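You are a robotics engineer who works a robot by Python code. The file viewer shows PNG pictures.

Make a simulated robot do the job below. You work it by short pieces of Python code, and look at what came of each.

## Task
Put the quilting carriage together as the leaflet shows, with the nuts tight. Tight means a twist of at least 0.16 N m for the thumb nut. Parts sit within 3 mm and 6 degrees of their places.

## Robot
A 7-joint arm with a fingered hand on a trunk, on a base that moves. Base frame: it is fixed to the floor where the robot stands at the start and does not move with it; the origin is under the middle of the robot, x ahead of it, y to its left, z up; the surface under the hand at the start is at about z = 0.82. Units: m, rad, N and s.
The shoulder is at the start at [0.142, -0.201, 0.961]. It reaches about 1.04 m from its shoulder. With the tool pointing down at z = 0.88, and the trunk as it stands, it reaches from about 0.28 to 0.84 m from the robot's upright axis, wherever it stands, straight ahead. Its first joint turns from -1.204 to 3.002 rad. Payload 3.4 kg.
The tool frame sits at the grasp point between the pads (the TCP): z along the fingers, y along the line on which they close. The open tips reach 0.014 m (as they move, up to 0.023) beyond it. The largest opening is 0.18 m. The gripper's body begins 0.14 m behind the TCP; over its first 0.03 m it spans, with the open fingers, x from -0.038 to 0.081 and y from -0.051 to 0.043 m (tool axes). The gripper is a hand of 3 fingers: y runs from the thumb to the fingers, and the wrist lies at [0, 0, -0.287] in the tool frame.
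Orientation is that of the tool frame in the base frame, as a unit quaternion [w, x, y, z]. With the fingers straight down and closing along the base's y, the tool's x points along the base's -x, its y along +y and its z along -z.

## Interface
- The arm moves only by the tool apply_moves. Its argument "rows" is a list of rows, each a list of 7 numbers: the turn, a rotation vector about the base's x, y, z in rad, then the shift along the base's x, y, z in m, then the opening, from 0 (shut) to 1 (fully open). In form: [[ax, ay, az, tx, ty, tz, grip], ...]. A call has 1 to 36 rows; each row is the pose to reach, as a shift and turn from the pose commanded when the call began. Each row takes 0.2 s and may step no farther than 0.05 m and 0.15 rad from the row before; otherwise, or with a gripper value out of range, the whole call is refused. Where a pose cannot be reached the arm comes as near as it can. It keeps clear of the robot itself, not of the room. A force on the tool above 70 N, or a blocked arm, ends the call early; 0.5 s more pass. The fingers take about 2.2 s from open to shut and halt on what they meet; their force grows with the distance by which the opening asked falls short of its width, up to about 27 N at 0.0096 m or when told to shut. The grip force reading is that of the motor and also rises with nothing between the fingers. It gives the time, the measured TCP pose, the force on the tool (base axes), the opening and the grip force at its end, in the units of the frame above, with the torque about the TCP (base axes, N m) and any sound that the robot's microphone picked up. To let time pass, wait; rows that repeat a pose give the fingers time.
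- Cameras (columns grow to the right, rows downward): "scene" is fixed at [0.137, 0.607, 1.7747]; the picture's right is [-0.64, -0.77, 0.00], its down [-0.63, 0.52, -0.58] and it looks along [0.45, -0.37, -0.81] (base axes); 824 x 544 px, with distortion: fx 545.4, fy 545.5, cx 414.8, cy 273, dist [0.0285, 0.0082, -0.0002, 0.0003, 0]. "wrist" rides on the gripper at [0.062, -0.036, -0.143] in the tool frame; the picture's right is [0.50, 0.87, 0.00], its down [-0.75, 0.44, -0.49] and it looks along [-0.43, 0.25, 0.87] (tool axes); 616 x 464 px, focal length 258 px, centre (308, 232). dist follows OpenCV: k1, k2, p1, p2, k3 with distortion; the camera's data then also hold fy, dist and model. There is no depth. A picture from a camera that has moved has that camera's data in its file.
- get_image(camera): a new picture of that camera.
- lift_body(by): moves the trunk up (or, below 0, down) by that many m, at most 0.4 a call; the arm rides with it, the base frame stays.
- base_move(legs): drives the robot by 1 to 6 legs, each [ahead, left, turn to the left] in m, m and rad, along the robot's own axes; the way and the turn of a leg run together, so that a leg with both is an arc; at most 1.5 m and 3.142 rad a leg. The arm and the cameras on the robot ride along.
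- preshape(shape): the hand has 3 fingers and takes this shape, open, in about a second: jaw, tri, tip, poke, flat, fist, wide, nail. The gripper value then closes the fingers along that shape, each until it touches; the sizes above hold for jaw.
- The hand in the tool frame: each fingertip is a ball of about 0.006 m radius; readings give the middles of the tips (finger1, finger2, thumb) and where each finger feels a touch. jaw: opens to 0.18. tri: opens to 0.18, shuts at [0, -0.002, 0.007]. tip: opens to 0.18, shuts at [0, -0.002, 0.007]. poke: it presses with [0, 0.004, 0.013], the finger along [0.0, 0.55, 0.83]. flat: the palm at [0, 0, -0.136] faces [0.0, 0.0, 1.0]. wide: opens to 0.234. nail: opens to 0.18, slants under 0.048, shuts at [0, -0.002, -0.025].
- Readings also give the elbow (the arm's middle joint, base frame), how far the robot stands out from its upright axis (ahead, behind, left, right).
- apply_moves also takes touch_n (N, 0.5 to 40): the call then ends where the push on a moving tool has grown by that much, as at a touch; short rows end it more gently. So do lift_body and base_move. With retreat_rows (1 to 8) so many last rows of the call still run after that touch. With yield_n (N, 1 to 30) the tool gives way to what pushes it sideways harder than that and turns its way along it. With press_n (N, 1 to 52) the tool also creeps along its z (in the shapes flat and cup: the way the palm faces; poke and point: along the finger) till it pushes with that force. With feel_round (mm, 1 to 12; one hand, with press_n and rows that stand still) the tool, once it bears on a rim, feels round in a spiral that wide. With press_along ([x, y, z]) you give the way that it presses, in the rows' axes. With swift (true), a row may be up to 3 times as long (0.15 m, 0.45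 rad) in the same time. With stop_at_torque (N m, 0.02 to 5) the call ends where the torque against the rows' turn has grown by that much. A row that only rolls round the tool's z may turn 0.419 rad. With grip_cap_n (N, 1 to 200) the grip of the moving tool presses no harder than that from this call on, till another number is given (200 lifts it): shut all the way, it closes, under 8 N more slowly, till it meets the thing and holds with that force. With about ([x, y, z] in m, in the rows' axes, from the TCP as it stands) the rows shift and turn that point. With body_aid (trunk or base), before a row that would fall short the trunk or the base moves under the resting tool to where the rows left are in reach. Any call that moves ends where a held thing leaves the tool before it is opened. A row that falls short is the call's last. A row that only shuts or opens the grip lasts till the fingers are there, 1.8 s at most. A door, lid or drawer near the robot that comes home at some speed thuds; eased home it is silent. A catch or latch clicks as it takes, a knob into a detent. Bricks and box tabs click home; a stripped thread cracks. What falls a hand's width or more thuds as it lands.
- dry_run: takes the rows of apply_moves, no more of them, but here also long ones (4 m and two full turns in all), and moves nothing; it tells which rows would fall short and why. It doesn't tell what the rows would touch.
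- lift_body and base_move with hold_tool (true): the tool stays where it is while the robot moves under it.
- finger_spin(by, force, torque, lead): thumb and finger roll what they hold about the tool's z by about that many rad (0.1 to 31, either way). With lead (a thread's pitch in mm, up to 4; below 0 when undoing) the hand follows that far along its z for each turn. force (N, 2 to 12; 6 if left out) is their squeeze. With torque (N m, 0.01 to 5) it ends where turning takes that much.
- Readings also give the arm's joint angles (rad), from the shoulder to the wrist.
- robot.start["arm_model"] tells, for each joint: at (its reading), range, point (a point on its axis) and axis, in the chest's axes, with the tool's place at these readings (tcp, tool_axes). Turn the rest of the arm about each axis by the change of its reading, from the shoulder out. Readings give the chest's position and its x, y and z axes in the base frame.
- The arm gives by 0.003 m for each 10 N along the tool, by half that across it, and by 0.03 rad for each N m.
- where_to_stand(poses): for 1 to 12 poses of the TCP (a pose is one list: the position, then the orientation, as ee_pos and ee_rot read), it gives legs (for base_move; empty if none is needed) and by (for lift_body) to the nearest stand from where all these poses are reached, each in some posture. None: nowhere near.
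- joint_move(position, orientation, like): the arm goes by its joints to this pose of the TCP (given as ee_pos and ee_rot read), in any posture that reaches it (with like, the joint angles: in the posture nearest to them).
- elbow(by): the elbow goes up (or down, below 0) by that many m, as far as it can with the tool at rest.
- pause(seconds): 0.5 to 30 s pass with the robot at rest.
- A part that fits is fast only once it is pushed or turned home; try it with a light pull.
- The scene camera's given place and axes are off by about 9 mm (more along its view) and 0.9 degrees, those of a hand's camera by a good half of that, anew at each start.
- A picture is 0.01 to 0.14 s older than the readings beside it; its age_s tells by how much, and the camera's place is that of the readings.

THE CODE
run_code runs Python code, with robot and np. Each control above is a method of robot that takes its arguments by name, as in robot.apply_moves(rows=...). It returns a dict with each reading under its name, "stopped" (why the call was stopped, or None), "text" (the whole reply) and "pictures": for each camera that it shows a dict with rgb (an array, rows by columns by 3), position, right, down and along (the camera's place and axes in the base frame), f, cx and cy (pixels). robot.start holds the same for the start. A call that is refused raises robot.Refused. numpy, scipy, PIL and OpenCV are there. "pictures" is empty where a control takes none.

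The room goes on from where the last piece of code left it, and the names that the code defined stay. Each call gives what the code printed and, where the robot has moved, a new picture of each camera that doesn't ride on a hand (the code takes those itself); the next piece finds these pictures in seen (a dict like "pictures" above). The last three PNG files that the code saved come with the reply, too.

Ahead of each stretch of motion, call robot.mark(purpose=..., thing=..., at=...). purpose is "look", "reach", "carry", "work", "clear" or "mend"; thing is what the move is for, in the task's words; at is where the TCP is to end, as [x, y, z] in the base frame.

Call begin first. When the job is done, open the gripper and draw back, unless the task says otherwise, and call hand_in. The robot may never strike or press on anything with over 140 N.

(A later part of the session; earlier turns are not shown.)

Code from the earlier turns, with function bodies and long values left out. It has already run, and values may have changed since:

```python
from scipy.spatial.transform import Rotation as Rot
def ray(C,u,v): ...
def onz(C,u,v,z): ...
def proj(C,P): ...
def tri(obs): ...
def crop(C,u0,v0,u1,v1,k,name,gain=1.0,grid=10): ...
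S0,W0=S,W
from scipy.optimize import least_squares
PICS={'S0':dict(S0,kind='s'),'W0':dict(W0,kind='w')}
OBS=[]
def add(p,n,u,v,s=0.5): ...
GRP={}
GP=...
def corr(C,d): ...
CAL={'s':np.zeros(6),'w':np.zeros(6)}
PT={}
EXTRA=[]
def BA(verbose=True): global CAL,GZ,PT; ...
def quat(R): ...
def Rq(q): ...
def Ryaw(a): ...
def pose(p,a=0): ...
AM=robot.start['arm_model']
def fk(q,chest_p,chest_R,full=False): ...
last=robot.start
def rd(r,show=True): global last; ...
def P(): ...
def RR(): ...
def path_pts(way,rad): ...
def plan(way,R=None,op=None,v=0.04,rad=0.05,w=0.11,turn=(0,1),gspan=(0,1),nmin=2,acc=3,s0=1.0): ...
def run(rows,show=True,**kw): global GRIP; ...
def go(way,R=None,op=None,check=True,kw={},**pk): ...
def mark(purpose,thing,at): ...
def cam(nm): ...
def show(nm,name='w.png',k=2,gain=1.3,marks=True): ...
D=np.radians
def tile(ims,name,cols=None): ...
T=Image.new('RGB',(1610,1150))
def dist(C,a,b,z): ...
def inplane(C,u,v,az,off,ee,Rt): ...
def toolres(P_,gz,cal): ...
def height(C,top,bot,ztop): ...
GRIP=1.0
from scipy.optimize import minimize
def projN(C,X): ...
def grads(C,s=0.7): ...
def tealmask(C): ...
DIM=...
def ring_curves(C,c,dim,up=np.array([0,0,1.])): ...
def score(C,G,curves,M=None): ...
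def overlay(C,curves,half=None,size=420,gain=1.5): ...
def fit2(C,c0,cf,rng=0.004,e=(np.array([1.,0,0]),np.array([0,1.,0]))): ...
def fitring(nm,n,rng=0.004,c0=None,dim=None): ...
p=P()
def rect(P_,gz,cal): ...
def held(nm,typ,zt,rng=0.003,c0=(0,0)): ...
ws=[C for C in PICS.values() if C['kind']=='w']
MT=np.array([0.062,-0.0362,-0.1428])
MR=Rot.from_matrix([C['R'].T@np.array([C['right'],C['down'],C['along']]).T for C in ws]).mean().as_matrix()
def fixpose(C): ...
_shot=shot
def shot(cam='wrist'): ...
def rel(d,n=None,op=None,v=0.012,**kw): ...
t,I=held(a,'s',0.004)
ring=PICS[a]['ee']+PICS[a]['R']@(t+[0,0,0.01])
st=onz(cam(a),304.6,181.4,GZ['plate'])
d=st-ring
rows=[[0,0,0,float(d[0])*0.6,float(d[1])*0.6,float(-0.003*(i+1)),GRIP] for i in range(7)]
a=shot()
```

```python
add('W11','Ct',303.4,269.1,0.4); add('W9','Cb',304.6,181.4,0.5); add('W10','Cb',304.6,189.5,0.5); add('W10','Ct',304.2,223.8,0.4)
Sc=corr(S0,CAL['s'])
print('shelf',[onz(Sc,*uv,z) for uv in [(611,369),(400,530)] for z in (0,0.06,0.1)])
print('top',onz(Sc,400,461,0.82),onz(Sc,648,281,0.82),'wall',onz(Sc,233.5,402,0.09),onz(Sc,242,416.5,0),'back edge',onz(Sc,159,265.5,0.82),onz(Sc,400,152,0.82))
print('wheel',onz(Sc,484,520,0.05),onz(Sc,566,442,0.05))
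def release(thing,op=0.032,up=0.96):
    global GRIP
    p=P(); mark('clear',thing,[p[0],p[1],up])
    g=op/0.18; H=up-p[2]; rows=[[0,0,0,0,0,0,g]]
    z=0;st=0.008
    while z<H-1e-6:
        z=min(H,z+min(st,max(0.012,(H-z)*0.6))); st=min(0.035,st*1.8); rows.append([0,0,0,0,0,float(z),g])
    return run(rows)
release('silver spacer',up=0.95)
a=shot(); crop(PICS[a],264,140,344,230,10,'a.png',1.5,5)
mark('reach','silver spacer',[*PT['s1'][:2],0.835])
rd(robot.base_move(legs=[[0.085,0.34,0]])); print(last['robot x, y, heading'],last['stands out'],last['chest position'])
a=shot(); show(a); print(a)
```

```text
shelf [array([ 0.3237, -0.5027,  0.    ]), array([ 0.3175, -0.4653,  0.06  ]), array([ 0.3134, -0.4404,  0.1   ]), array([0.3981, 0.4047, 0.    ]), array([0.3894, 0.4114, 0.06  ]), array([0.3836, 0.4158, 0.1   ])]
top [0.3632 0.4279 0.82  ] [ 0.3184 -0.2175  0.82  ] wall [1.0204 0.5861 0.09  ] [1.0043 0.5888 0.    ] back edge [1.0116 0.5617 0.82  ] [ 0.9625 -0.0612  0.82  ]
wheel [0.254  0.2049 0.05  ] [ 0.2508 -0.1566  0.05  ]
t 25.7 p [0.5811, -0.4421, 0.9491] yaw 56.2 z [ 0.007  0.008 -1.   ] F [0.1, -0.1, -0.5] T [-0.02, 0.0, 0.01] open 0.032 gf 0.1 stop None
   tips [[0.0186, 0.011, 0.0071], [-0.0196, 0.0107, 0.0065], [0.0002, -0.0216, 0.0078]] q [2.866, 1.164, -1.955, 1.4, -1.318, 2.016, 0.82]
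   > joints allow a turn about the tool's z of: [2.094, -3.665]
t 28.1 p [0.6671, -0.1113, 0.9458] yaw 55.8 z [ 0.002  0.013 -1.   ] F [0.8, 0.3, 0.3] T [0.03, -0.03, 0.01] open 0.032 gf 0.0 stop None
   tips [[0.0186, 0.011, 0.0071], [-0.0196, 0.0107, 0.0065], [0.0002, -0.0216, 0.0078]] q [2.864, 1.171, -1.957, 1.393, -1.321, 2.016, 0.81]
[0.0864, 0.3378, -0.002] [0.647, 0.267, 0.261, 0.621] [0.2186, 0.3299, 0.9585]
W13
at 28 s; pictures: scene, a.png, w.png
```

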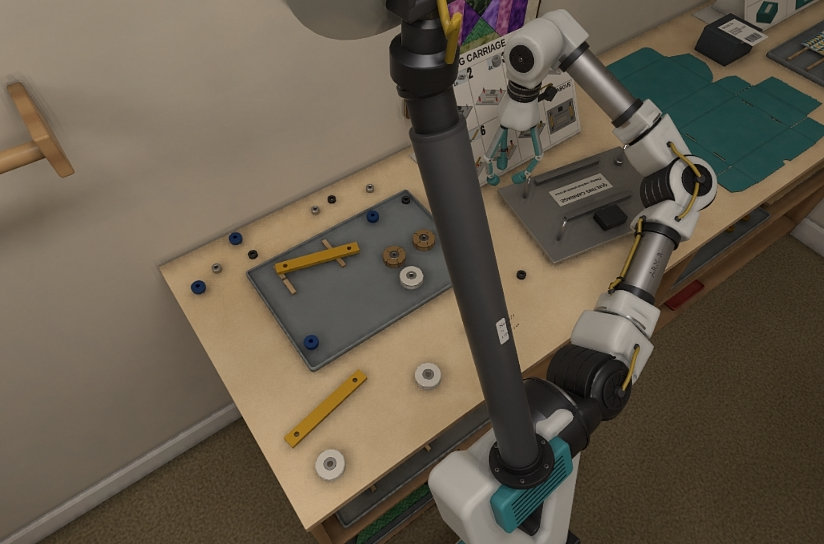

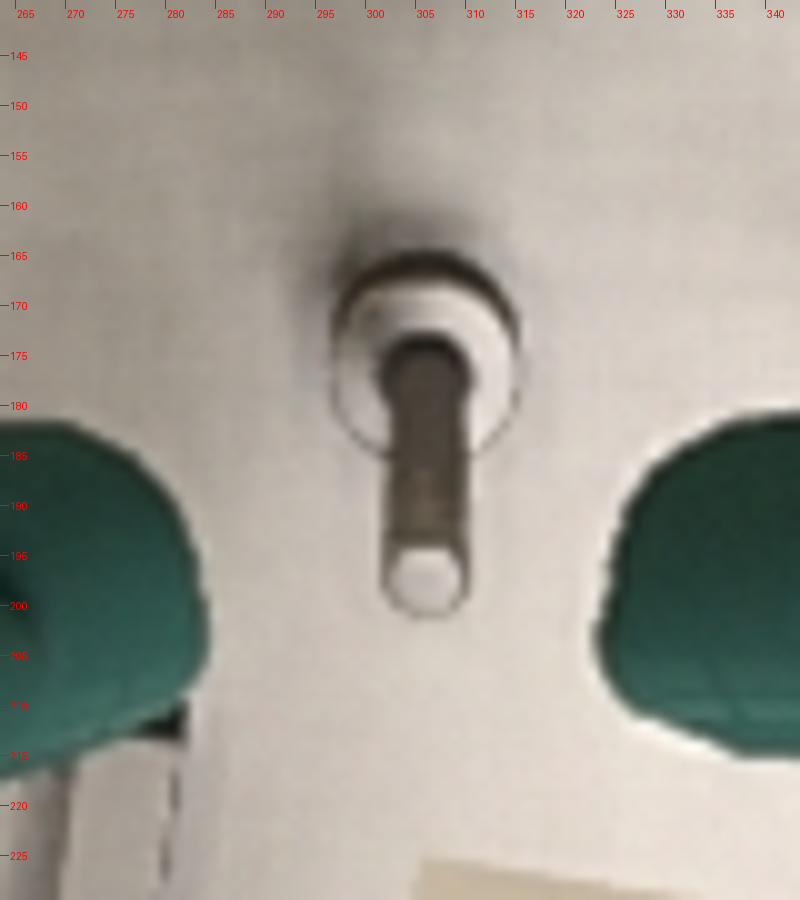

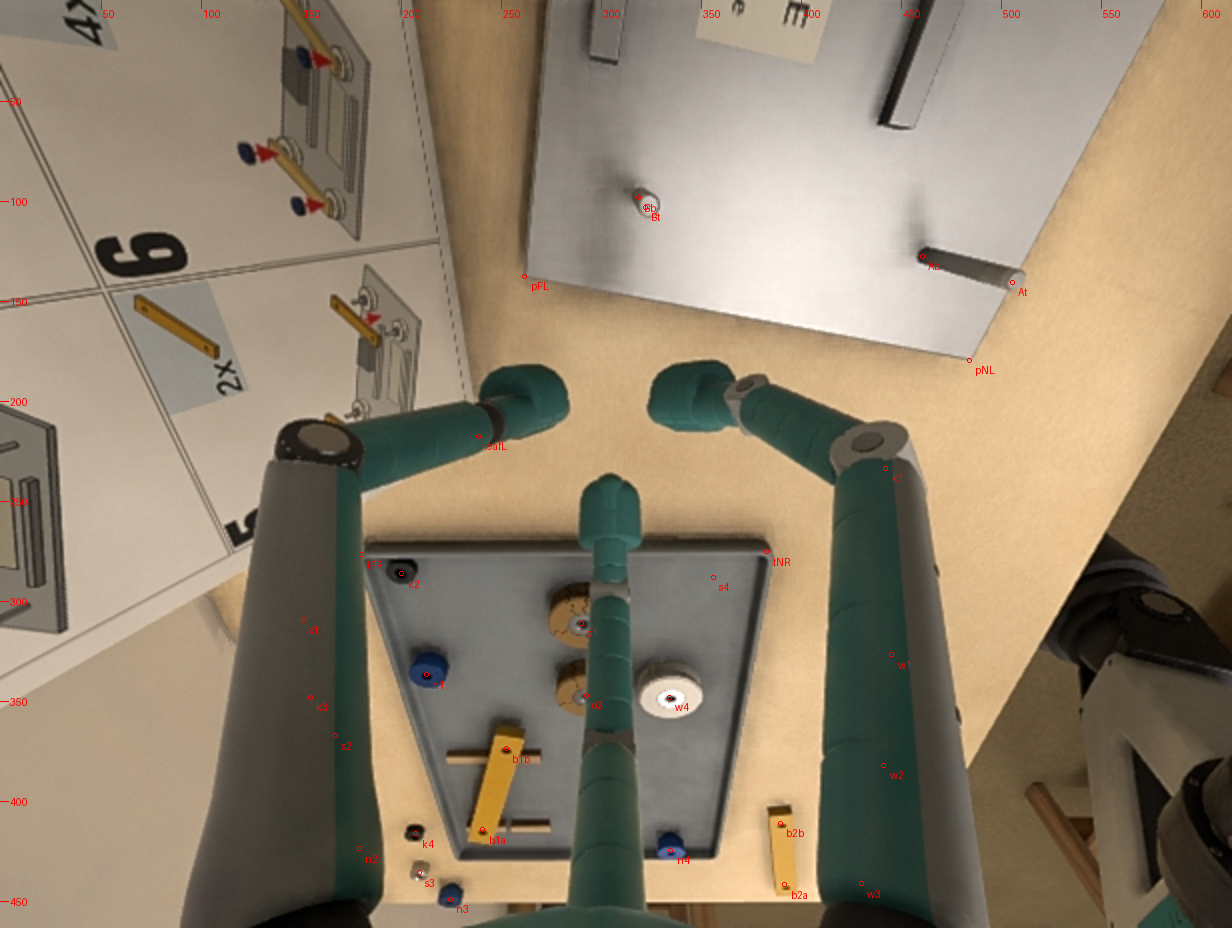

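```python
add('W12','Ct',306.2,197.6,0.4)
for n,uv in {'Bt':(323.3,101.5),'At':(508,139.5),'Ab':(462,126.5),'pNL':(484,178.7),'pFL':(262,136.5)}.items(): add('W13',n,*uv,0.7)
ims=[]
for n in ['k2','n1','w4','b1a','b1b','b2a','b2b','k4','s3','n3','n4']:
    DIM['n']=(0.014,0.004,0.012)
    c,uv,I=fitring('W13',n,0.005); ims.append(I); add('W13',n,*uv,0.5)
tile(ims,'a.png',4)
print(PT['s1'])
def Rtilt(yaw,tilt,az=-4):
    # fingers lean outward toward azimuth az
    ax=np.array([np.sin(D(az)),-np.cos(D(az)),0]); return Rot.from_rotvec(ax*D(tilt)).as_matrix()@Ryaw(D(yaw))
print(Rtilt(26,5)[:,2])
s=PT['s1']
for z,tl in [(0.88,0),(0.88,2),(0.835,0)]:
    rows=plan([[0.72,0.075,0.94],[s[0]-0.02,s[1],0.915],[s[0],s[1],z]],Rtilt(26,tl),rad=0.08); print(z,tl,len(rows),robot.dry_run(rows=rows)['text'])
```

```text
W13 k2 [0.8207 0.0381 0.8337] d [0.8 0.7] px [199.8 286.7]
W13 n1 [0.8255 0.1343 0.8407] d [0.2 1.8] px [212.8 337.6]
W13 w4 [0.6395 0.1751 0.8414] d [-1.5  2.7] px [335.  349.1]
W13 b1a [0.8296 0.3677 0.8417] d [1.2 5.9] px [240.9 416. ]
W13 b1b [0.7817 0.2336 0.8417] d [0.5 3.3] px [252.7 375.1]
W13 b2a [0.5118 0.5486 0.8285] d [-2.7  9.8] px [392.8 443.7]
W13 b2b [0.5291 0.4071 0.8285] d [-2.1  6.7] px [390.5 412.7]
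W13 k4 [0.9133 0.4015 0.8274] d [3.9 7.3] px [206.4 418.2]
W13 s3 [0.9284 0.479  0.8303] d [3.1 6.2] px [208.6 437.3]
W13 n3 [0.9045 0.534  0.8358] d [2.9 8.8] px [224.2 450.7]
W13 n4 [0.6444 0.4271 0.8407] d [-0.6  7.3] px [335.2 426.5]
[0.9061 0.0784 0.8303]
[ 0.0869 -0.0061 -0.9962]
0.88 0 12 every row is in reach
fingertips at the last pose, as now bent (base frame): [[0.883, 0.082, 0.875], [0.917, 0.099, 0.875], [0.915, 0.061, 0.874]]
0.88 2 12 every row is in reach
fingertips at the last pose, as now bent (base frame): [[0.883, 0.082, 0.874], [0.918, 0.099, 0.875], [0.915, 0.061, 0.874]]
0.835 0 13 every row is in reach
fingertips at the last pose, as now bent (base frame): [[0.883, 0.082, 0.83], [0.917, 0.099, 0.83], [0.915, 0.061, 0.829]]
at 28 s; pictures: scene, a.png
```

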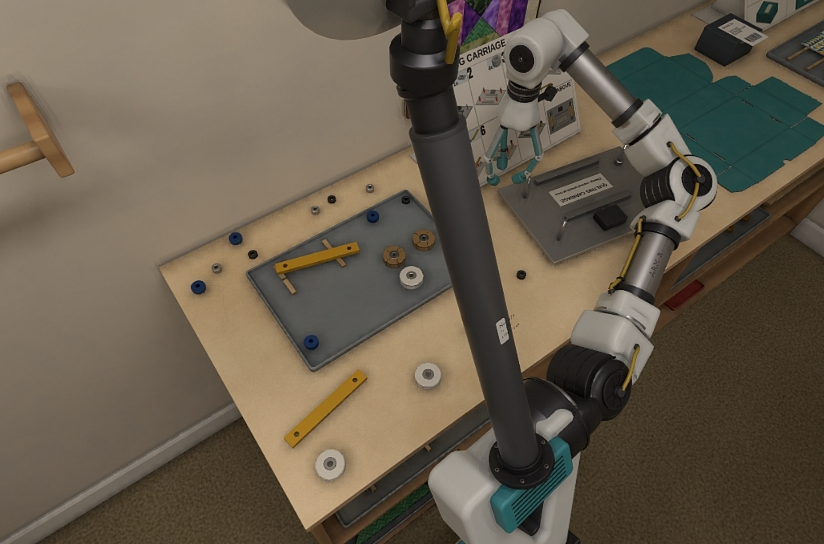

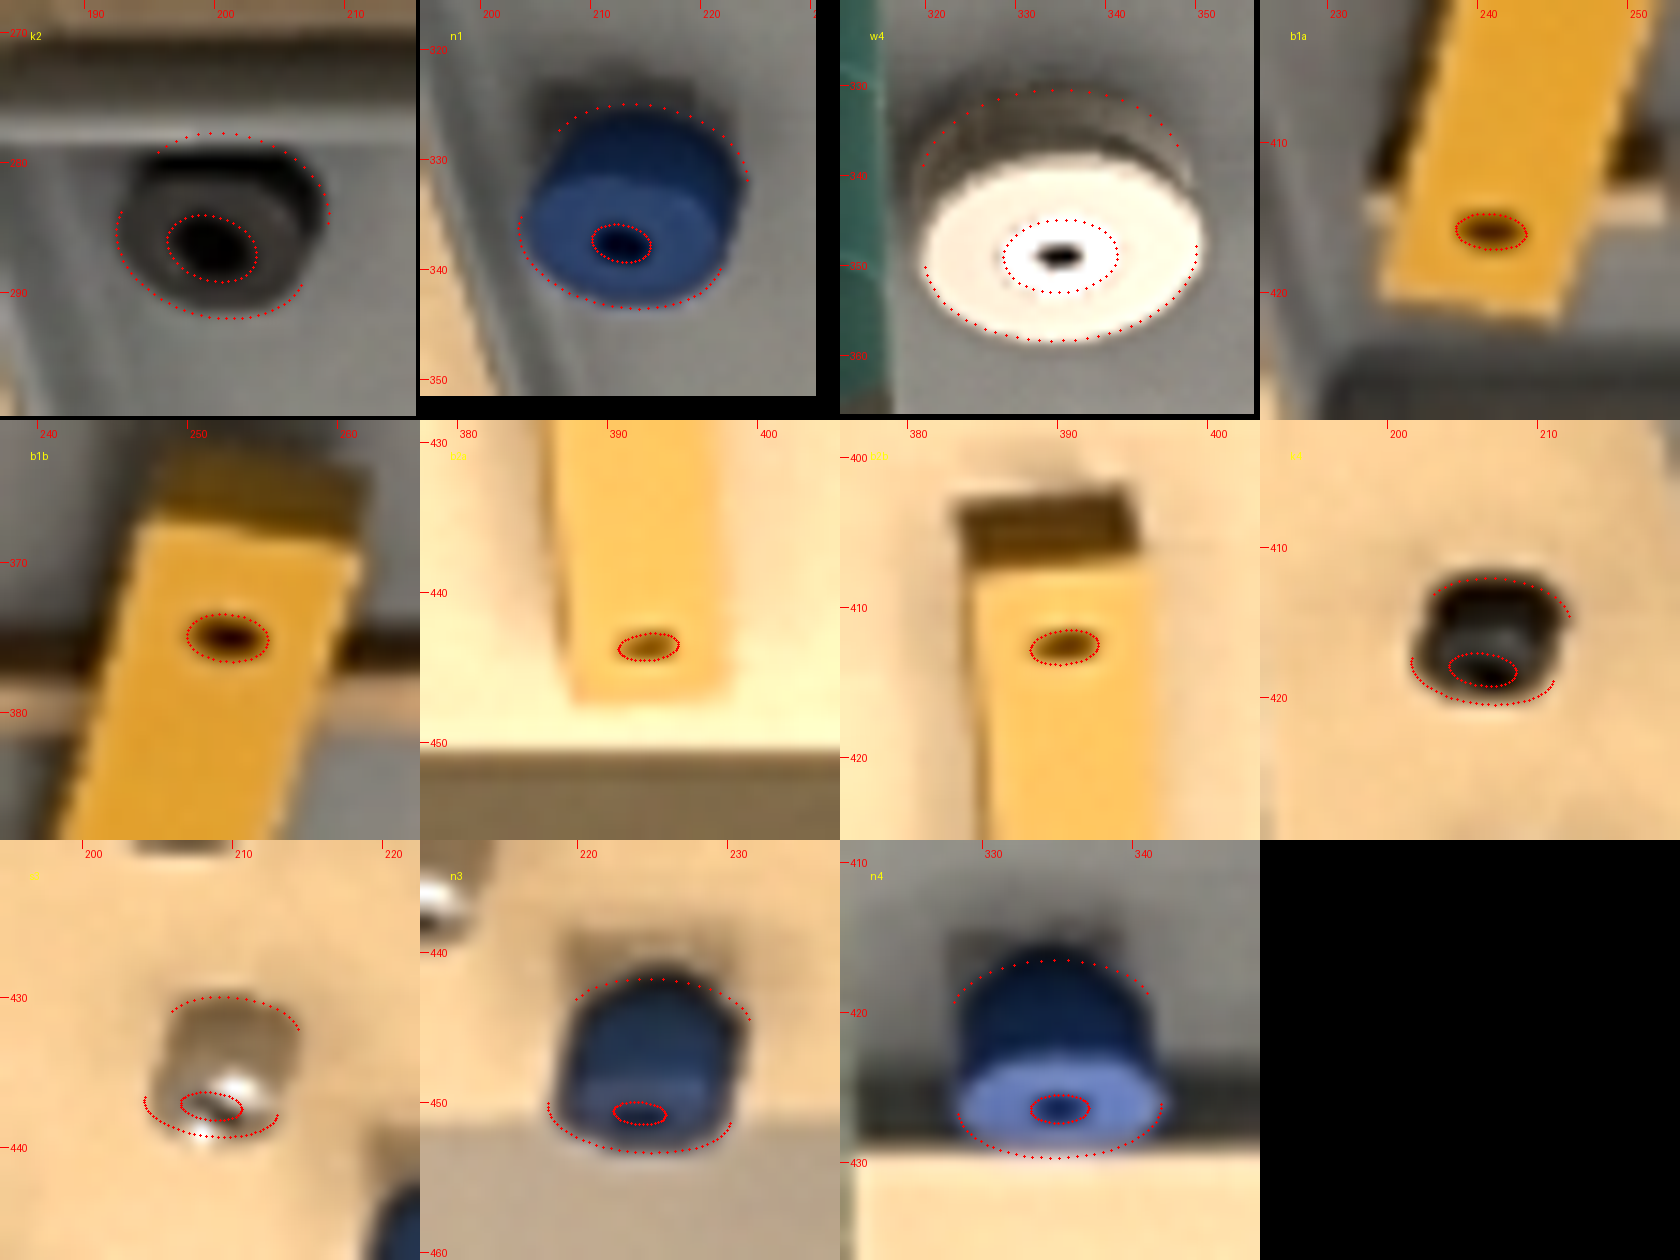

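```python
import inspect
def BA(verbose=True):
    global CAL,PT,GZ,EPIC
    names=sorted({o[1] for o in OBS}); gs=sorted(GP); wp=[p for p in PICS if PICS[p]['kind']=='w' and any(o[0]==p for o in OBS)]
    x0=[CAL['s'],CAL['w'],[GZ.get(g,GP[g][0]) for g in gs]]
    for n in names:
        if n not in PT:
            o=[o for o in OBS if o[1]==n][0]; PT[n]=onz(corr(PICS[o[0]],CAL[PICS[o[0]]['kind']]),o[2],o[3],GP[GRP[n]][0] if n in GRP else 0.83)
        x0.append(PT[n])
    x0.append(np.zeros(6*len(wp)))
    x0=np.concatenate(x0); i0=12+len(gs); i1=i0+3*len(names); ix={n:i for i,n in enumerate(names)}
    byp={}
    for o in OBS: byp.setdefault(o[0],[]).append(o)
    byp={p:(np.array([ix[o[1]] for o in l]),np.array([o[2:4] for o in l]),np.array([o[4] for o in l])[:,None],l) for p,l in byp.items()}
    def f(x,ret=False):
        cal={'s':x[:6],'w':x[6:12]}; gz=dict(zip(gs,x[12:i0])); X=x[i0:i1].reshape(-1,3); P_=dict(zip(names,X)); e=dict(zip(wp,x[i1:].reshape(-1,6)))
        r=[(projN(corr(PICS[p],cal[PICS[p]['kind']]+e.get(p,0)),X[b[0]])-b[1])/b[2] for p,b in byp.items()]
        if ret: return cal,gz,P_,np.vstack(r),e
        r+=[x[:3]/0.007,x[3:6]/0.011,x[6:9]/[0.004,0.004,0.01],x[9:12]/0.007]
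        r+=[[(gz[g]-GP[g][0])/GP[g][1] for g in gs]]
        r+=[[(P_[n][2]-gz[GRP[n]])/0.0003 for n in names if n in GRP]]
        r+=[(P_[k+'b'][:2]-P_[k+'t'][:2])/0.0001 for k in 'ABCD']
        r+=[np.r_[v[:3]/0.0007,v[3:]/0.0022] for v in e.values()]
        for fn in EXTRA: r.append(np.atleast_1d(fn(P_,gz,cal)))
        return np.concatenate([np.ravel(a) for a in r])
    sol=least_squares(f,x0,loss='soft_l1',f_scale=2.0,x_scale=0.01,max_nfev=25)
    CAL,GZ,P_,r,EPIC=f(sol.x,True); PT.update(P_)
    ol=[o for b in byp.values() for o in b[3]]
    if verbose:
        print('cal',CAL); print({g:round(float(z),4) for g,z in GZ.items()})
        print('rms',np.sqrt(np.mean(np.square(r))),'bad',[(o[0],o[1],np.round(a*o[4],1)) for o,a in zip(ol,r) if np.linalg.norm(a)>2.5])
        for k in 'ABCD': print(k,PT[k+'t'])
BA(); print({k:np.round(v*1000,1) for k,v in EPIC.items()})
s=PT['s1']; mark('reach','silver spacer',[*s[:2],0.834])
go([[0.72,0.075,0.94],[s[0]-0.02,s[1],0.905],[s[0],s[1],0.872]],Rtilt(26,0),rad=0.08)
a=shot(); show(a); c,uv,I=fitring(a,'s1'); I.save('a.png'); print(PICS[a]['ee'],last['elbow'],last['chest position'])
```

```text
cal {'s': array([ 0.0001, -0.0067,  0.0049, -0.0013,  0.0191, -0.0019]), 'w': array([ 0.0029,  0.    , -0.0152,  0.0037,  0.0021,  0.0052])}
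{'bar1': 0.8414, 'bar2': 0.8282, 'co': 0.827, 'coT': 0.8327, 'nut': 0.8353, 'nutT': 0.8404, 'plate': 0.8357, 'rim': 0.8309, 'sp': 0.8296, 'spT': 0.8345, 'stud': 0.9013, 'wh': 0.8358, 'whT': 0.8411}
rms 0.37282090209888924 bad []
A [ 0.5115 -0.1437  0.9014]
B [ 0.6471 -0.1789  0.9011]
C [ 0.5795 -0.4399  0.9014]
D [ 0.4438 -0.4048  0.9013]
{'W0': array([ 0.1, -0.2, -0.5, -0.9, -0.5,  0.5]), 'W1': array([ 0.2, -0.8, -1.1,  0.1, -0.3,  0.7]), 'W3': array([-0.1,  0. ,  0.2,  0.4,  1.1, -0.4]), 'W5': array([-0.3,  0.6,  0. , -1.1, -0.5, -0. ]), 'W8': array([ 0.2,  0.2,  0.2, -1.2,  0.3, -1. ]), 'W9': array([ 0.4,  0.6,  0.1, -1.5,  1. ,  0.2]), 'W10': array([-0.3, -0.2,  0. ,  0.3, -0.3,  0.1]), 'W11': array([-0.1, -0.3,  0. ,  0.4, -0.1,  0. ]), 'W12': array([-0.2, -1. , -0.1,  2. , -0.4, -0. ]), 'W13': array([-0.2,  0.7,  1. ,  3. , -0.3,  0.3])}
t 31.8 p [0.9042, 0.0815, 0.8757] yaw 26.1 z [-0.004 -0.007 -1.   ] F [-0.4, -0.2, 0.6] T [-0.01, 0.0, 0.01] open 0.032 gf 0.2 stop None
   tips [[0.0186, 0.011, 0.0071], [-0.0183, 0.0114, 0.0066], [0.0002, -0.0216, 0.0078]] q [2.471, 0.447, -2.025, 0.674, -1.141, 1.742, 1.283]
   > joints allow a turn about the tool's z of: [1.745, -4.189]
W14 s1 [0.9073 0.0793 0.8296] d [0.1 0.9] px [299.9 196.9]
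[0.9046 0.0817 0.8743] [0.5643, -0.007, 1.0942] [0.2216, 0.3325, 0.9571]
at 32 s; pictures: scene, w.png, a.png
```

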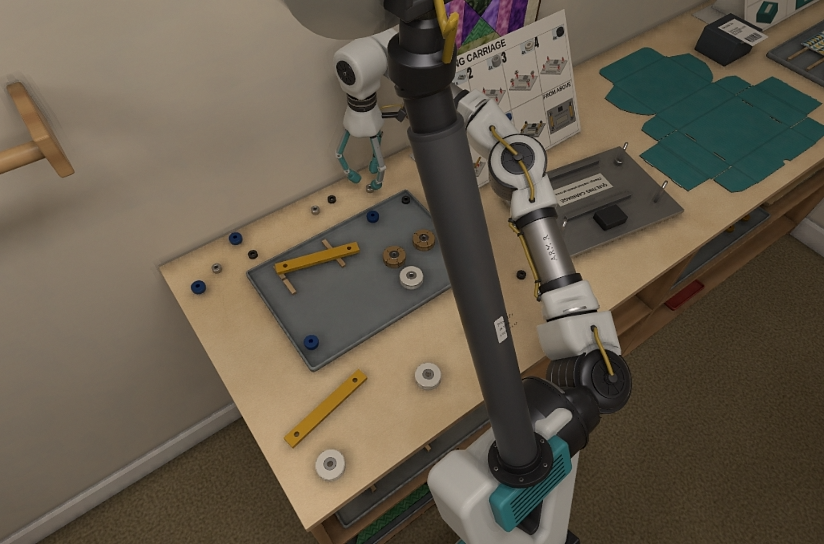

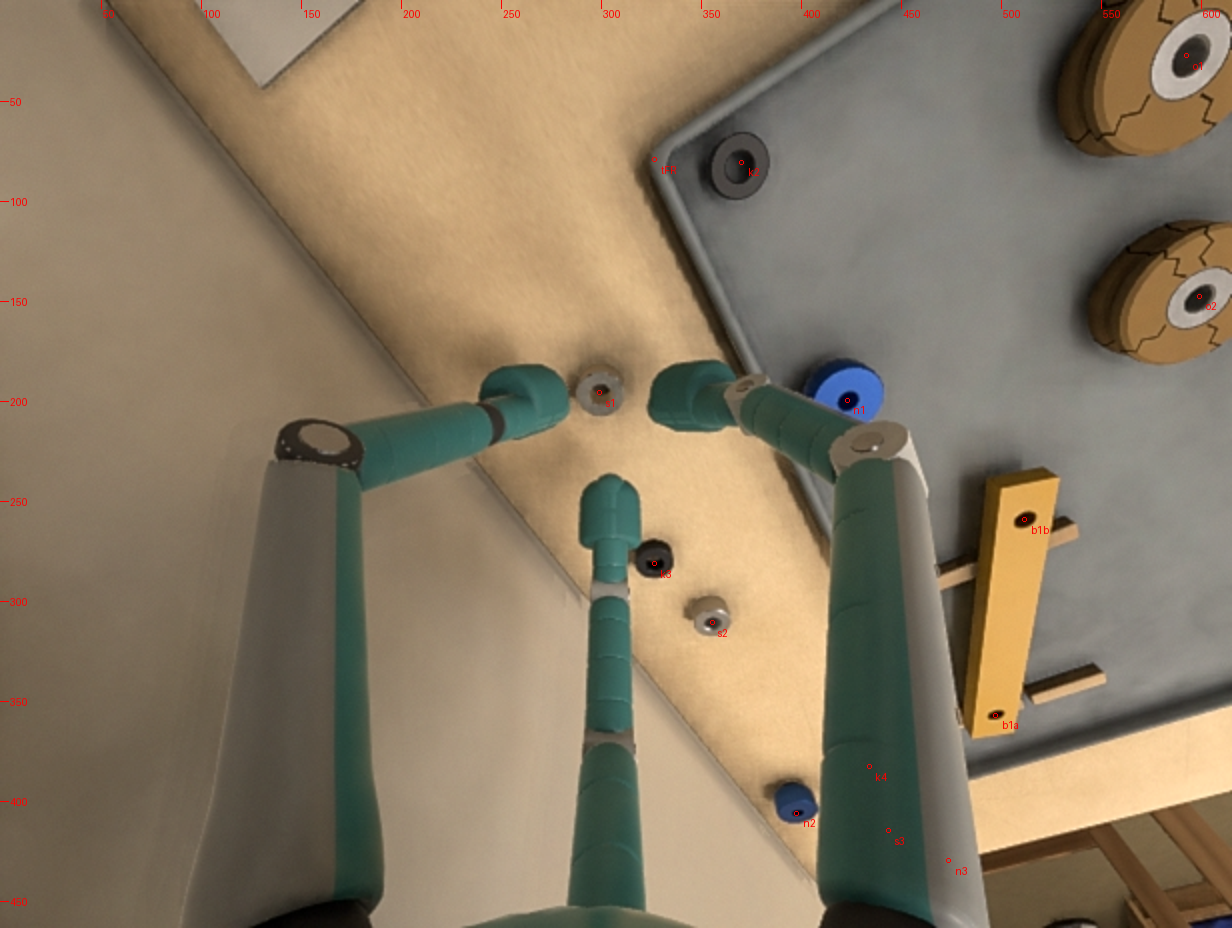

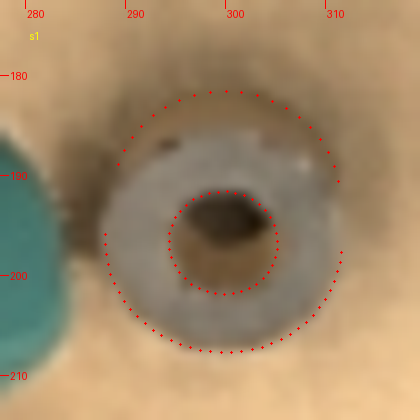

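```python
for n in ['k2','k3','s2','n1','n2','b1a','b1b']:
    c_,uv_,I=fitring(a,n); add(a,n,*uv_,0.4)
add(a,'s1',*uv,0.4)
HC=np.mean([held(nm,'s',0.004)[0] for nm in ['W7','W8','W9']],axis=0); HC[2]=0; print(HC)
def ease(d,n,op=None,tail=0):
    d=np.array(d,float); g1=GRIP if op is None else op/0.18; rows=[]
    for i in range(n):
        u=(i+1)/n; fz=1-(1-u)**1.5; fx=min(1,u*1.8)
        rows.append([0,0,0,float(d[0]*fx),float(d[1]*fx),float(d[2]*fz),GRIP+(g1-GRIP)*u])
    return rows
def down_to(nm,c,z,op=None,touch=4):
    C=PICS[nm]; d=np.array([c[0],c[1],z])-(C['ee']+C['R']@HC); print('down by',d)
    return run(ease(d,max(3,int(abs(d[2])/0.008)),op),touch_n=touch)
down_to(a,c,0.8345)
b=shot(); c2,uv,I=fitring(b,'s1',c0=c); print(PICS[b]['ee'],PICS[b]['R'].T@(c2-PICS[b]['ee'])-HC); crop(PICS[b],250,170,360,270,7,'a.png',1.5)
```

```text
W14 k2 [0.822  0.0385 0.8327] d [1.  0.9] px [369.7  82.9]
W14 k3 [0.9371 0.169  0.827 ] d [-0.2 -0.1] px [326.8 281.2]
W14 s2 [0.9319 0.2189 0.8296] d [-0.2  0.3] px [355.9 310.9]
W14 n1 [0.8255 0.1332 0.8404] d [-0.1  0.7] px [423.6 200.2]
W14 n2 [0.9685 0.4019 0.8353] d [-0.7 -0.5] px [398.3 405.7]
W14 b1a [0.8289 0.3614 0.8414] d [-0.3 -0.4] px [497.6 356.9]
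W14 b1b [0.782  0.2306 0.8413] d [-0.   0.3] px [512.1 259.5]
W7 held top centre, tool [-0.4   0.76  4.  ] px [304.2 219.6]
W8 held top centre, tool [-0.77  0.79  4.  ] px [304.  220.1]
W9 held top centre, tool [-0.87  0.93  4.  ] px [304.  220.3]
[-0.0007  0.0008  0.    ]
down by [ 0.0024 -0.0034 -0.0398]
t 34.5 p [0.9099, 0.077, 0.8356] yaw 26.0 z [-0.006 -0.008 -1.   ] F [0.8, 0.0, 1.5] T [0.03, 0.0, -0.02] open 0.032 gf 0.1 stop None
   tips [[0.0186, 0.011, 0.0071], [-0.0192, 0.0109, 0.0074], [0.0002, -0.0216, 0.0078]] q [2.424, 0.478, -2.021, 0.728, -1.159, 1.677, 1.302]
   > touch: [-, [-0.0196, 0.0109, 0.0151], -]
   > joints allow a turn about the tool's z of: [1.745, -4.189]
W15 s1 [0.9076 0.08   0.8296] d [0.3 0.7] px [307.1 220. ]
[0.9088 0.0773 0.8347] [0.0005 0.0021 0.0052]
at 35 s; pictures: scene, a.png
```

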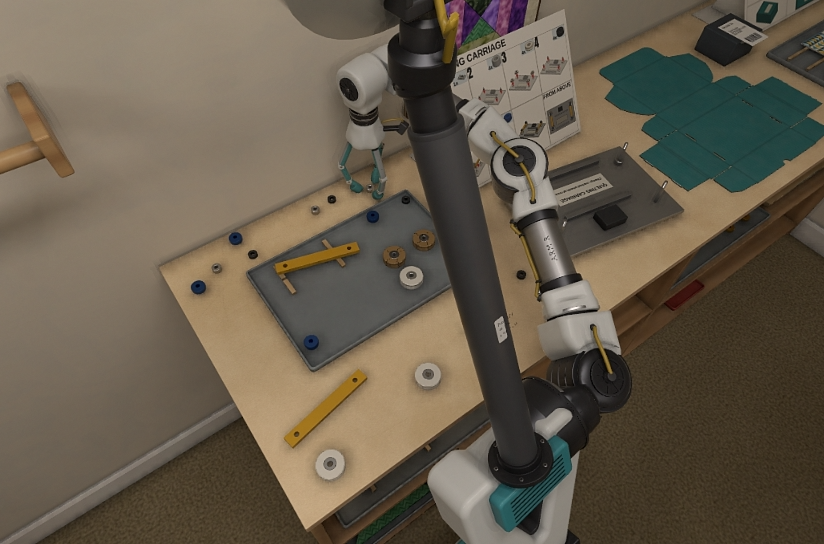

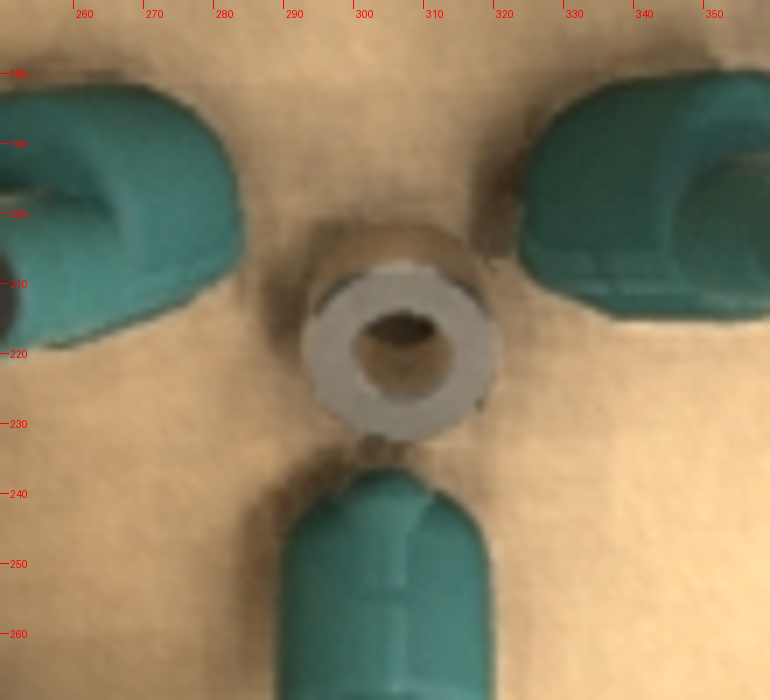

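```python
def grip(cap=8,dz=0.0): return run([[0,0,0,0,0,dz,0.0]],grip_cap_n=cap)
grip(8)
assert 0.014<last['opening']<0.022
T=PT['Dt']; mark('carry','silver spacer',[*T[:2],0.852]); p=P()
go([p+[-0.004,0,0.04],[0.70,0.05,0.95],[T[0]+0.02,T[1]+0.04,0.955],[T[0],T[1],0.94]],Rtilt(26,0),rad=0.09,acc=4)
a=shot(); t,I=held(a,'s',0.005); print(a,PICS[a]['ee'],proj(cam(a),PT['Dt']),proj(cam(a),PT['Db'])); crop(PICS[a],264,150,344,240,10,'a.png',1.5,5)
```

```text
t 35.5 p [0.91, 0.0767, 0.8358] yaw 26.0 z [-0.    -0.008 -1.   ] F [1.0, -0.3, 1.9] T [0.05, 0.02, 0.0] open 0.0134 gf 7.6 stop None
   tips [[0.0133, 0.0075, 0.0078], [-0.0142, 0.0079, 0.007], [0.0, -0.0115, 0.0084]] q [2.424, 0.478, -2.021, 0.726, -1.159, 1.677, 1.3]
   > mean force: [0.01, 0.09, 1.68]
   > touch: [[0.0091, 0.0073, 0.0085], [-0.0111, 0.0075, 0.01], [0.0006, -0.0079, 0.0094]]
   > joints allow a turn about the tool's z of: [1.745, -4.189]
Traceback (most recent call last):
  File "code27", line 4, in <module>
    assert 0.014<last['opening']<0.022
           ^^^^^^^^^^^^^^^^^^^^^^^^^^^
AssertionError
at 36 s; pictures: scene
```

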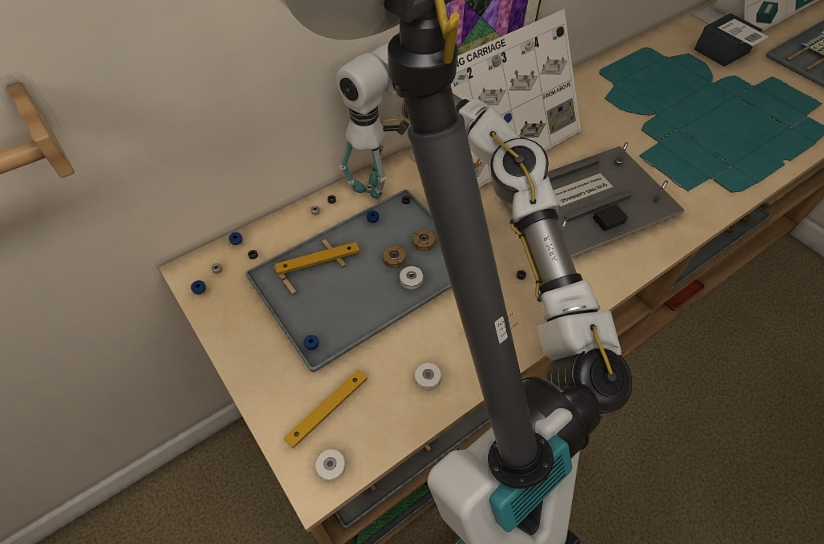

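```python
a=shot(); t,I=held(a,'s',0.005); crop(PICS[a],250,170,360,270,7,'a.png',1.5)
```

```text
W16 held top centre, tool [-1.17  3.55  5.  ] px [307.1 221.6]
at 36 s; pictures: a.png
```

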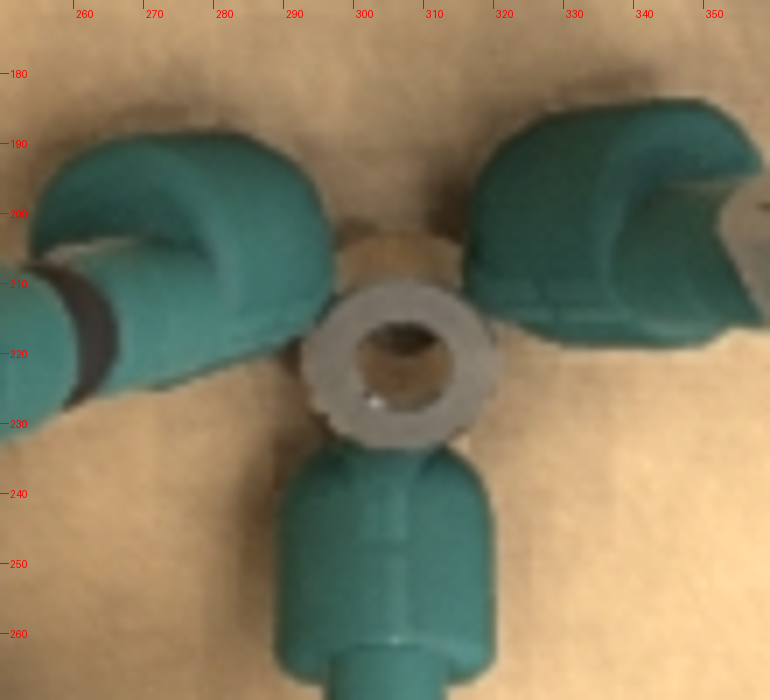

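```python
T=PT['Dt']; mark('carry','silver spacer',[*T[:2],0.852]); p=P()
o=Rtilt(26,0)@t; H=T[:2]-o[:2]
go([p+[-0.004,0,0.04],[0.70,0.05,0.95],[H[0]+0.02,H[1]+0.04,0.955],[H[0],H[1],0.94]],Rtilt(26,0),rad=0.09,acc=4)
a=shot(); t,I=held(a,'s',0.005,c0=t[:2]); print(a,PICS[a]['ee'],proj(cam(a),PT['Dt']),proj(cam(a),PT['Db'])); crop(PICS[a],264,150,344,240,10,'a.png',1.5,5)
```

```text
NOT RUN: would fall short: row 12, 13, 14, 15, 16, 17, 18, 19, 20, 21, 22, 23 (row 12: joint 1, 6 at its end (1 is at the shoulder); short by 0.019 m and 0.0 rad; another posture of the arm reaches the last pose; with body_aid the robot looks for a place from which the rows are in reach)
fingertips at the last pose, as now bent (base frame): [[0.428, -0.406, 0.93], [0.452, -0.394, 0.931], [0.448, -0.418, 0.93]]
Traceback (most recent call last):
  File "code29", line 4, in <module>
    go([p+[-0.004,0,0.04],[0.70,0.05,0.95],[H[0]+0.02,H[1]+0.04,0.955],[H[0],H[1],0.94]],Rtilt(26,0),rad=0.09,acc=4)
    ~~^^^^^^^^^^^^^^^^^^^^^^^^^^^^^^^^^^^^^^^^^^^^^^^^^^^^^^^^^^^^^^^^^^^^^^^^^^^^^^^^^^^^^^^^^^^^^^^^^^^^^^^^^^^^^^
  File "code7", line 48, in go
    if not t.startswith('every row'): print('NOT RUN:',t); raise RuntimeError('reach')
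                                                           ^^^^^^^^^^^^^^^^^^^^^^^^^^^
RuntimeError: reach
at 36 s; pictures: scene
```

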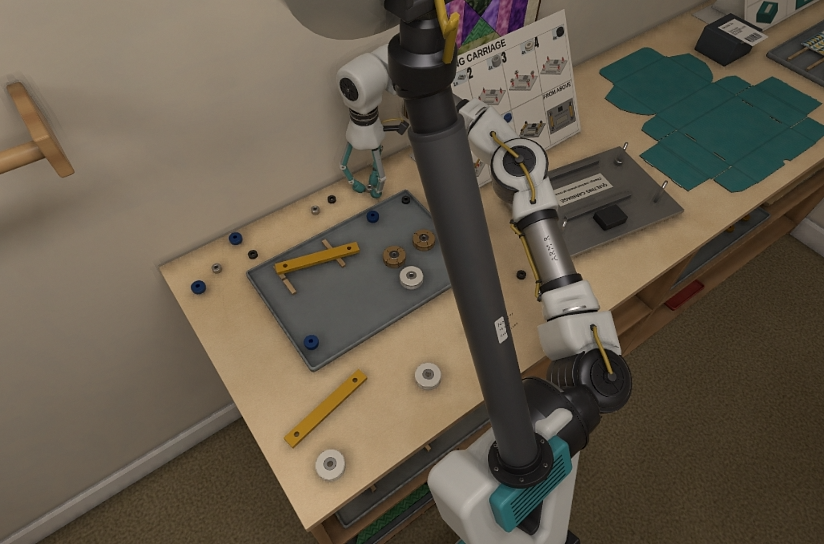

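```python
def dry(way,R=None,op=None,**pk):
    rows=plan(way,R,op,**pk); t=robot.dry_run(rows=rows)['text'].split('\n')[0]; return len(rows),t[:260]
for z in (0.95,0.94,0.93):
    for nm,mid in [('direct',[]),('wide',[[0.66,-0.15,z],[0.57,-0.33,z]])]:
        print(z,nm,dry([p+[-0.004,0,0.04],[0.72,0.05,z]]+mid+[[H[0],H[1],z-0.005]],Rtilt(26,0),rad=0.09,acc=4))
RG=np.array(AM['range'])
def chest(): return np.array(last['chest position']),np.array(last['chest axes']).T
def ik(pt,Rt,q0,cp,cR,fix=None):
    def f(q):
        p_,R_=fk(q,cp,cR); r=[(p_-pt)*10,Rot.from_matrix(R_@Rt.T).as_rotvec()]
        if fix: r.append([(q[fix[0]]-fix[1])])
        return np.concatenate(r)
    s=least_squares(f,q0); return s.x,np.linalg.norm(s.fun)
cp,cR=chest(); print(cp,last['trunk travel left (down, up)'])
for nm,pt in [('D',[*H,0.935]),('C',[*PT['Ct'][:2],0.935]),('A',[*PT['At'][:2],0.935])]:
    q=np.array([2.8,1.2,-1.9,1.2,-1.3,2.0,0.3])
    for q1 in [2.6,2.8,2.96,3.1,3.3]:
        q,e=ik(np.array(pt),Rtilt(26,0),q,cp,cR,(0,q1)); print(nm,q.round(2),round(e,3),fk(q,cp,cR,True)[2][3])
```

```text
0.95 direct (22, 'would fall short: row 12, 13, 14, 15, 16, 17, 18, 19, 20, 21, 22 (row 12: joint 1, 6 at its end (1 is at the shoulder); short by 0.031 m and 0.0 rad; another posture of the arm reaches the last pose; with body_aid the robot looks for a place from which the row')
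0.95 wide (23, 'would fall short: row 13, 14, 15, 16, 17, 18, 19, 20, 21, 22, 23 (row 13: joint 1, 6 at its end (1 is at the shoulder); short by 0.021 m and 0.0 rad; another posture of the arm reaches the last pose; with body_aid the robot looks for a place from which the row')
0.94 direct (22, 'would fall short: row 12, 13, 14, 15, 16, 17, 18, 19, 20, 21, 22 (row 12: joint 1, 6 at its end (1 is at the shoulder); short by 0.023 m and 0.0 rad; another posture of the arm reaches the last pose; with body_aid the robot looks for a place from which the row')
0.94 wide (23, 'would fall short: row 13, 14, 15, 16, 17, 18, 19, 20, 21, 22, 23 (row 13: joint 1, 6 at its end (1 is at the shoulder); short by 0.011 m and 0.0 rad; another posture of the arm reaches the last pose; with body_aid the robot looks for a place from which the row')
0.93 direct (22, 'would fall short: row 12, 13, 14, 15, 16, 17, 18, 19, 20, 21, 22 (row 12: joint 1, 6 at its end (1 is at the shoulder); short by 0.014 m and 0.0 rad; another posture of the arm reaches the last pose; with body_aid the robot looks for a place from which the row')
0.93 wide (23, 'would fall short: row 14, 15, 16, 17, 18, 19, 20, 21, 22, 23 (row 14: joint 1, 6 at its end (1 is at the shoulder); short by 0.036 m and 0.0 rad; another posture of the arm reaches the last pose; with body_aid the robot looks for a place from which the rows ar')
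[0.2214 0.3325 0.9571] [-0.066, 0.476]
D [ 2.6   1.59 -1.14  1.08 -2.24  2.41  0.29] 0.0 [ 0.2428 -0.2505  0.972 ]
D [ 2.8   1.59 -1.33  1.08 -2.25  2.41  0.29] 0.0 [ 0.2439 -0.2505  0.971 ]
D [ 2.96  1.59 -1.48  1.08 -2.25  2.41  0.28] 0.0 [ 0.2447 -0.2505  0.9703]
D [ 3.1   1.59 -1.62  1.08 -2.26  2.42  0.28] 0.0 [ 0.2455 -0.2505  0.9696]
D [ 3.3   1.59 -1.81  1.08 -2.27  2.42  0.28] 0.0 [ 0.2466 -0.2506  0.9686]
C [ 2.6   1.22 -1.18  0.5  -2.38  2.15  0.18] 0.0 [ 0.3596 -0.217   1.0473]
C [ 2.8   1.22 -1.66  0.47 -2.07  2.08  0.22] 0.0 [ 0.3515 -0.215   1.063 ]
C [ 2.96  1.19 -2.1   0.45 -1.78  2.01  0.24] 0.0 [ 0.3461 -0.2119  1.0774]
C [ 3.1   1.13 -2.59  0.44 -1.41  1.92  0.24] 0.0 [ 0.3414 -0.2065  1.0947]
C [ 3.29  0.99 -3.39  0.59 -0.79  1.72  0.22] 0.031 [ 0.3239 -0.1903  1.1374]
A [ 2.6   1.53 -1.4   1.73 -1.39  2.3   1.39] 0.0 [ 0.2705 -0.2483  0.9805]
A [ 2.8   1.53 -1.61  1.73 -1.38  2.29  1.39] 0.0 [ 0.2683 -0.2483  0.9827]
A [ 2.96  1.53 -1.78  1.74 -1.38  2.29  1.39] 0.0 [ 0.2666 -0.2483  0.9845]
A [ 3.1   1.53 -1.92  1.74 -1.38  2.28  1.39] 0.0 [ 0.265  -0.2483  0.9861]
A [ 3.3   1.52 -2.13  1.74 -1.37  2.27  1.38] 0.0 [ 0.2625 -0.2482  0.9887]
at 36 s; pictures: scene
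```

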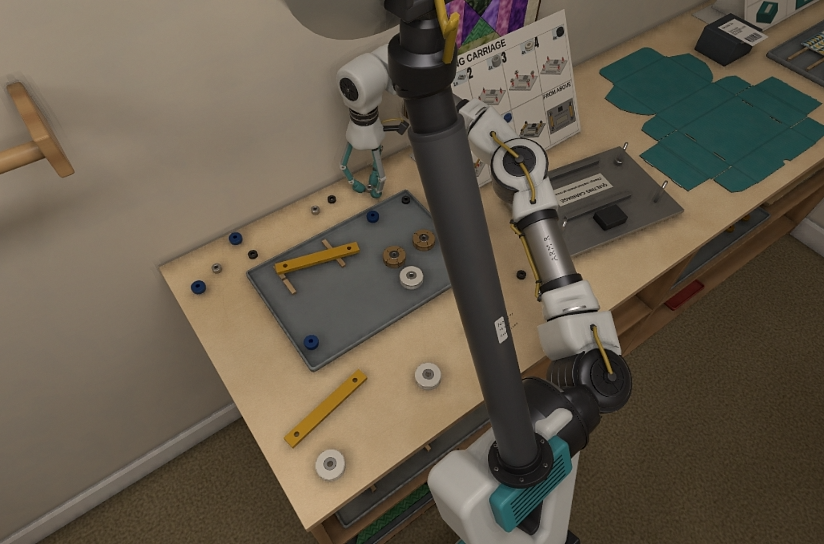

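```python
Pm=[np.array(p_,float) for p_ in AM['point']]; Am=[np.array(a_,float)/np.linalg.norm(a_) for a_ in AM['axis']]
def rodr(a,t):
    K=np.array([[0,-a[2],a[1]],[a[2],0,-a[0]],[-a[1],a[0],0]]); return np.eye(3)+np.sin(t)*K+(1-np.cos(t))*K@K
def fkj(q):
    R=np.eye(3); t=np.zeros(3); ps=[];ax=[]
    for i in range(7):
        ps.append(R@Pm[i]+t); ax.append(R@Am[i]); Ri=rodr(Am[i],q[i]-AM['at'][i]); t=t+R@(Pm[i]-Ri@Pm[i]); R=R@Ri
    return R@np.array(AM['tcp'])+t,R@np.array(AM['tool_axes']).T,ps,ax
def best_margin(pt,cp,cR,q0):
    # largest common margin of joints 1,2,3,4,6 with the tool upright
    pc=cR.T@(pt-cp); zc=cR.T@np.array([0,0,-1.])
    def eq(x):
        p_,R_,_,_=fkj(np.r_[x[:6],0]); return np.r_[(p_-pc)*5,np.cross(R_[:,2],zc)@cR.T[:,:2]]
    cons=[dict(type='eq',fun=eq),dict(type='ineq',fun=lambda x:np.r_[x[:6]-RG[:6,0]-x[6],RG[:6,1]-x[:6]-x[6]])]
    s=minimize(lambda x:-x[6],np.r_[q0[:6],0],constraints=cons,method='SLSQP',options=dict(maxiter=60))
    return (s.x[6] if np.linalg.norm(eq(s.x))<0.003 else -9),s.x
def chest_at(bx,by,h):
    return np.array([bx+0.130-0.55*h,by-0.004,0.9686+h]),rodr(np.array([0,1.,0]),0.43-2.05*h)
import time; t0=time.time()
q0=np.array([2.6,0.8,-1.9,1.2,-1.2,1.8,1.0])
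for h in (-0.01,0.05,0.1):
    print('h',h)
    for by in (0,0.1,0.2,0.34,0.45,0.56):
        cp,cR=chest_at(0.061+0.072*by,by,h)
        print('  by',by,{k:round(float(best_margin(np.array([*PT[k+'t'][:2],0.94]),cp,cR,q0)[0]),2) for k in 'ABCD'})
print(time.time()-t0)
```

```text
h -0.01
  by 0 {'A': 0.22, 'B': 0.23, 'C': -0.05, 'D': -0.24}
  by 0.1 {'A': 0.1, 'B': 0.16, 'C': -0.12, 'D': 0.29}
  by 0.2 {'A': -0.05, 'B': 0.07, 'C': -0.14, 'D': 0.29}
  by 0.34 {'A': -0.27, 'B': -0.02, 'C': 0.01, 'D': 0.33}
  by 0.45 {'A': 0.32, 'B': -0.04, 'C': -9.0, 'D': -0.19}
  by 0.56 {'A': -0.34, 'B': 0.05, 'C': -9.0, 'D': -9.0}
h 0.05
  by 0 {'A': 0.36, 'B': 0.38, 'C': 0.12, 'D': -0.11}
  by 0.1 {'A': 0.25, 'B': 0.31, 'C': 0.05, 'D': 0.39}
  by 0.2 {'A': 0.1, 'B': 0.24, 'C': 0.03, 'D': 0.39}
  by 0.34 {'A': -0.13, 'B': 0.15, 'C': 0.16, 'D': 0.42}
  by 0.45 {'A': 0.42, 'B': 0.14, 'C': -9.0, 'D': -0.0}
  by 0.56 {'A': 0.43, 'B': 0.19, 'C': -9.0, 'D': -9.0}
h 0.1
  by 0 {'A': 0.49, 'B': 0.49, 'C': 0.27, 'D': 0.47}
  by 0.1 {'A': 0.38, 'B': 0.43, 'C': 0.2, 'D': 0.48}
  by 0.2 {'A': 0.24, 'B': 0.36, 'C': 0.19, 'D': 0.47}
  by 0.34 {'A': 0.51, 'B': 0.29, 'C': 0.25, 'D': 0.5}
  by 0.45 {'A': 0.5, 'B': 0.27, 'C': -9.0, 'D': 0.13}
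  by 0.56 {'A': 0.51, 'B': 0.27, 'C': -9.0, 'D': -9.0}
4.42818021774292
at 36 s; pictures: none, as the robot has not moved
```

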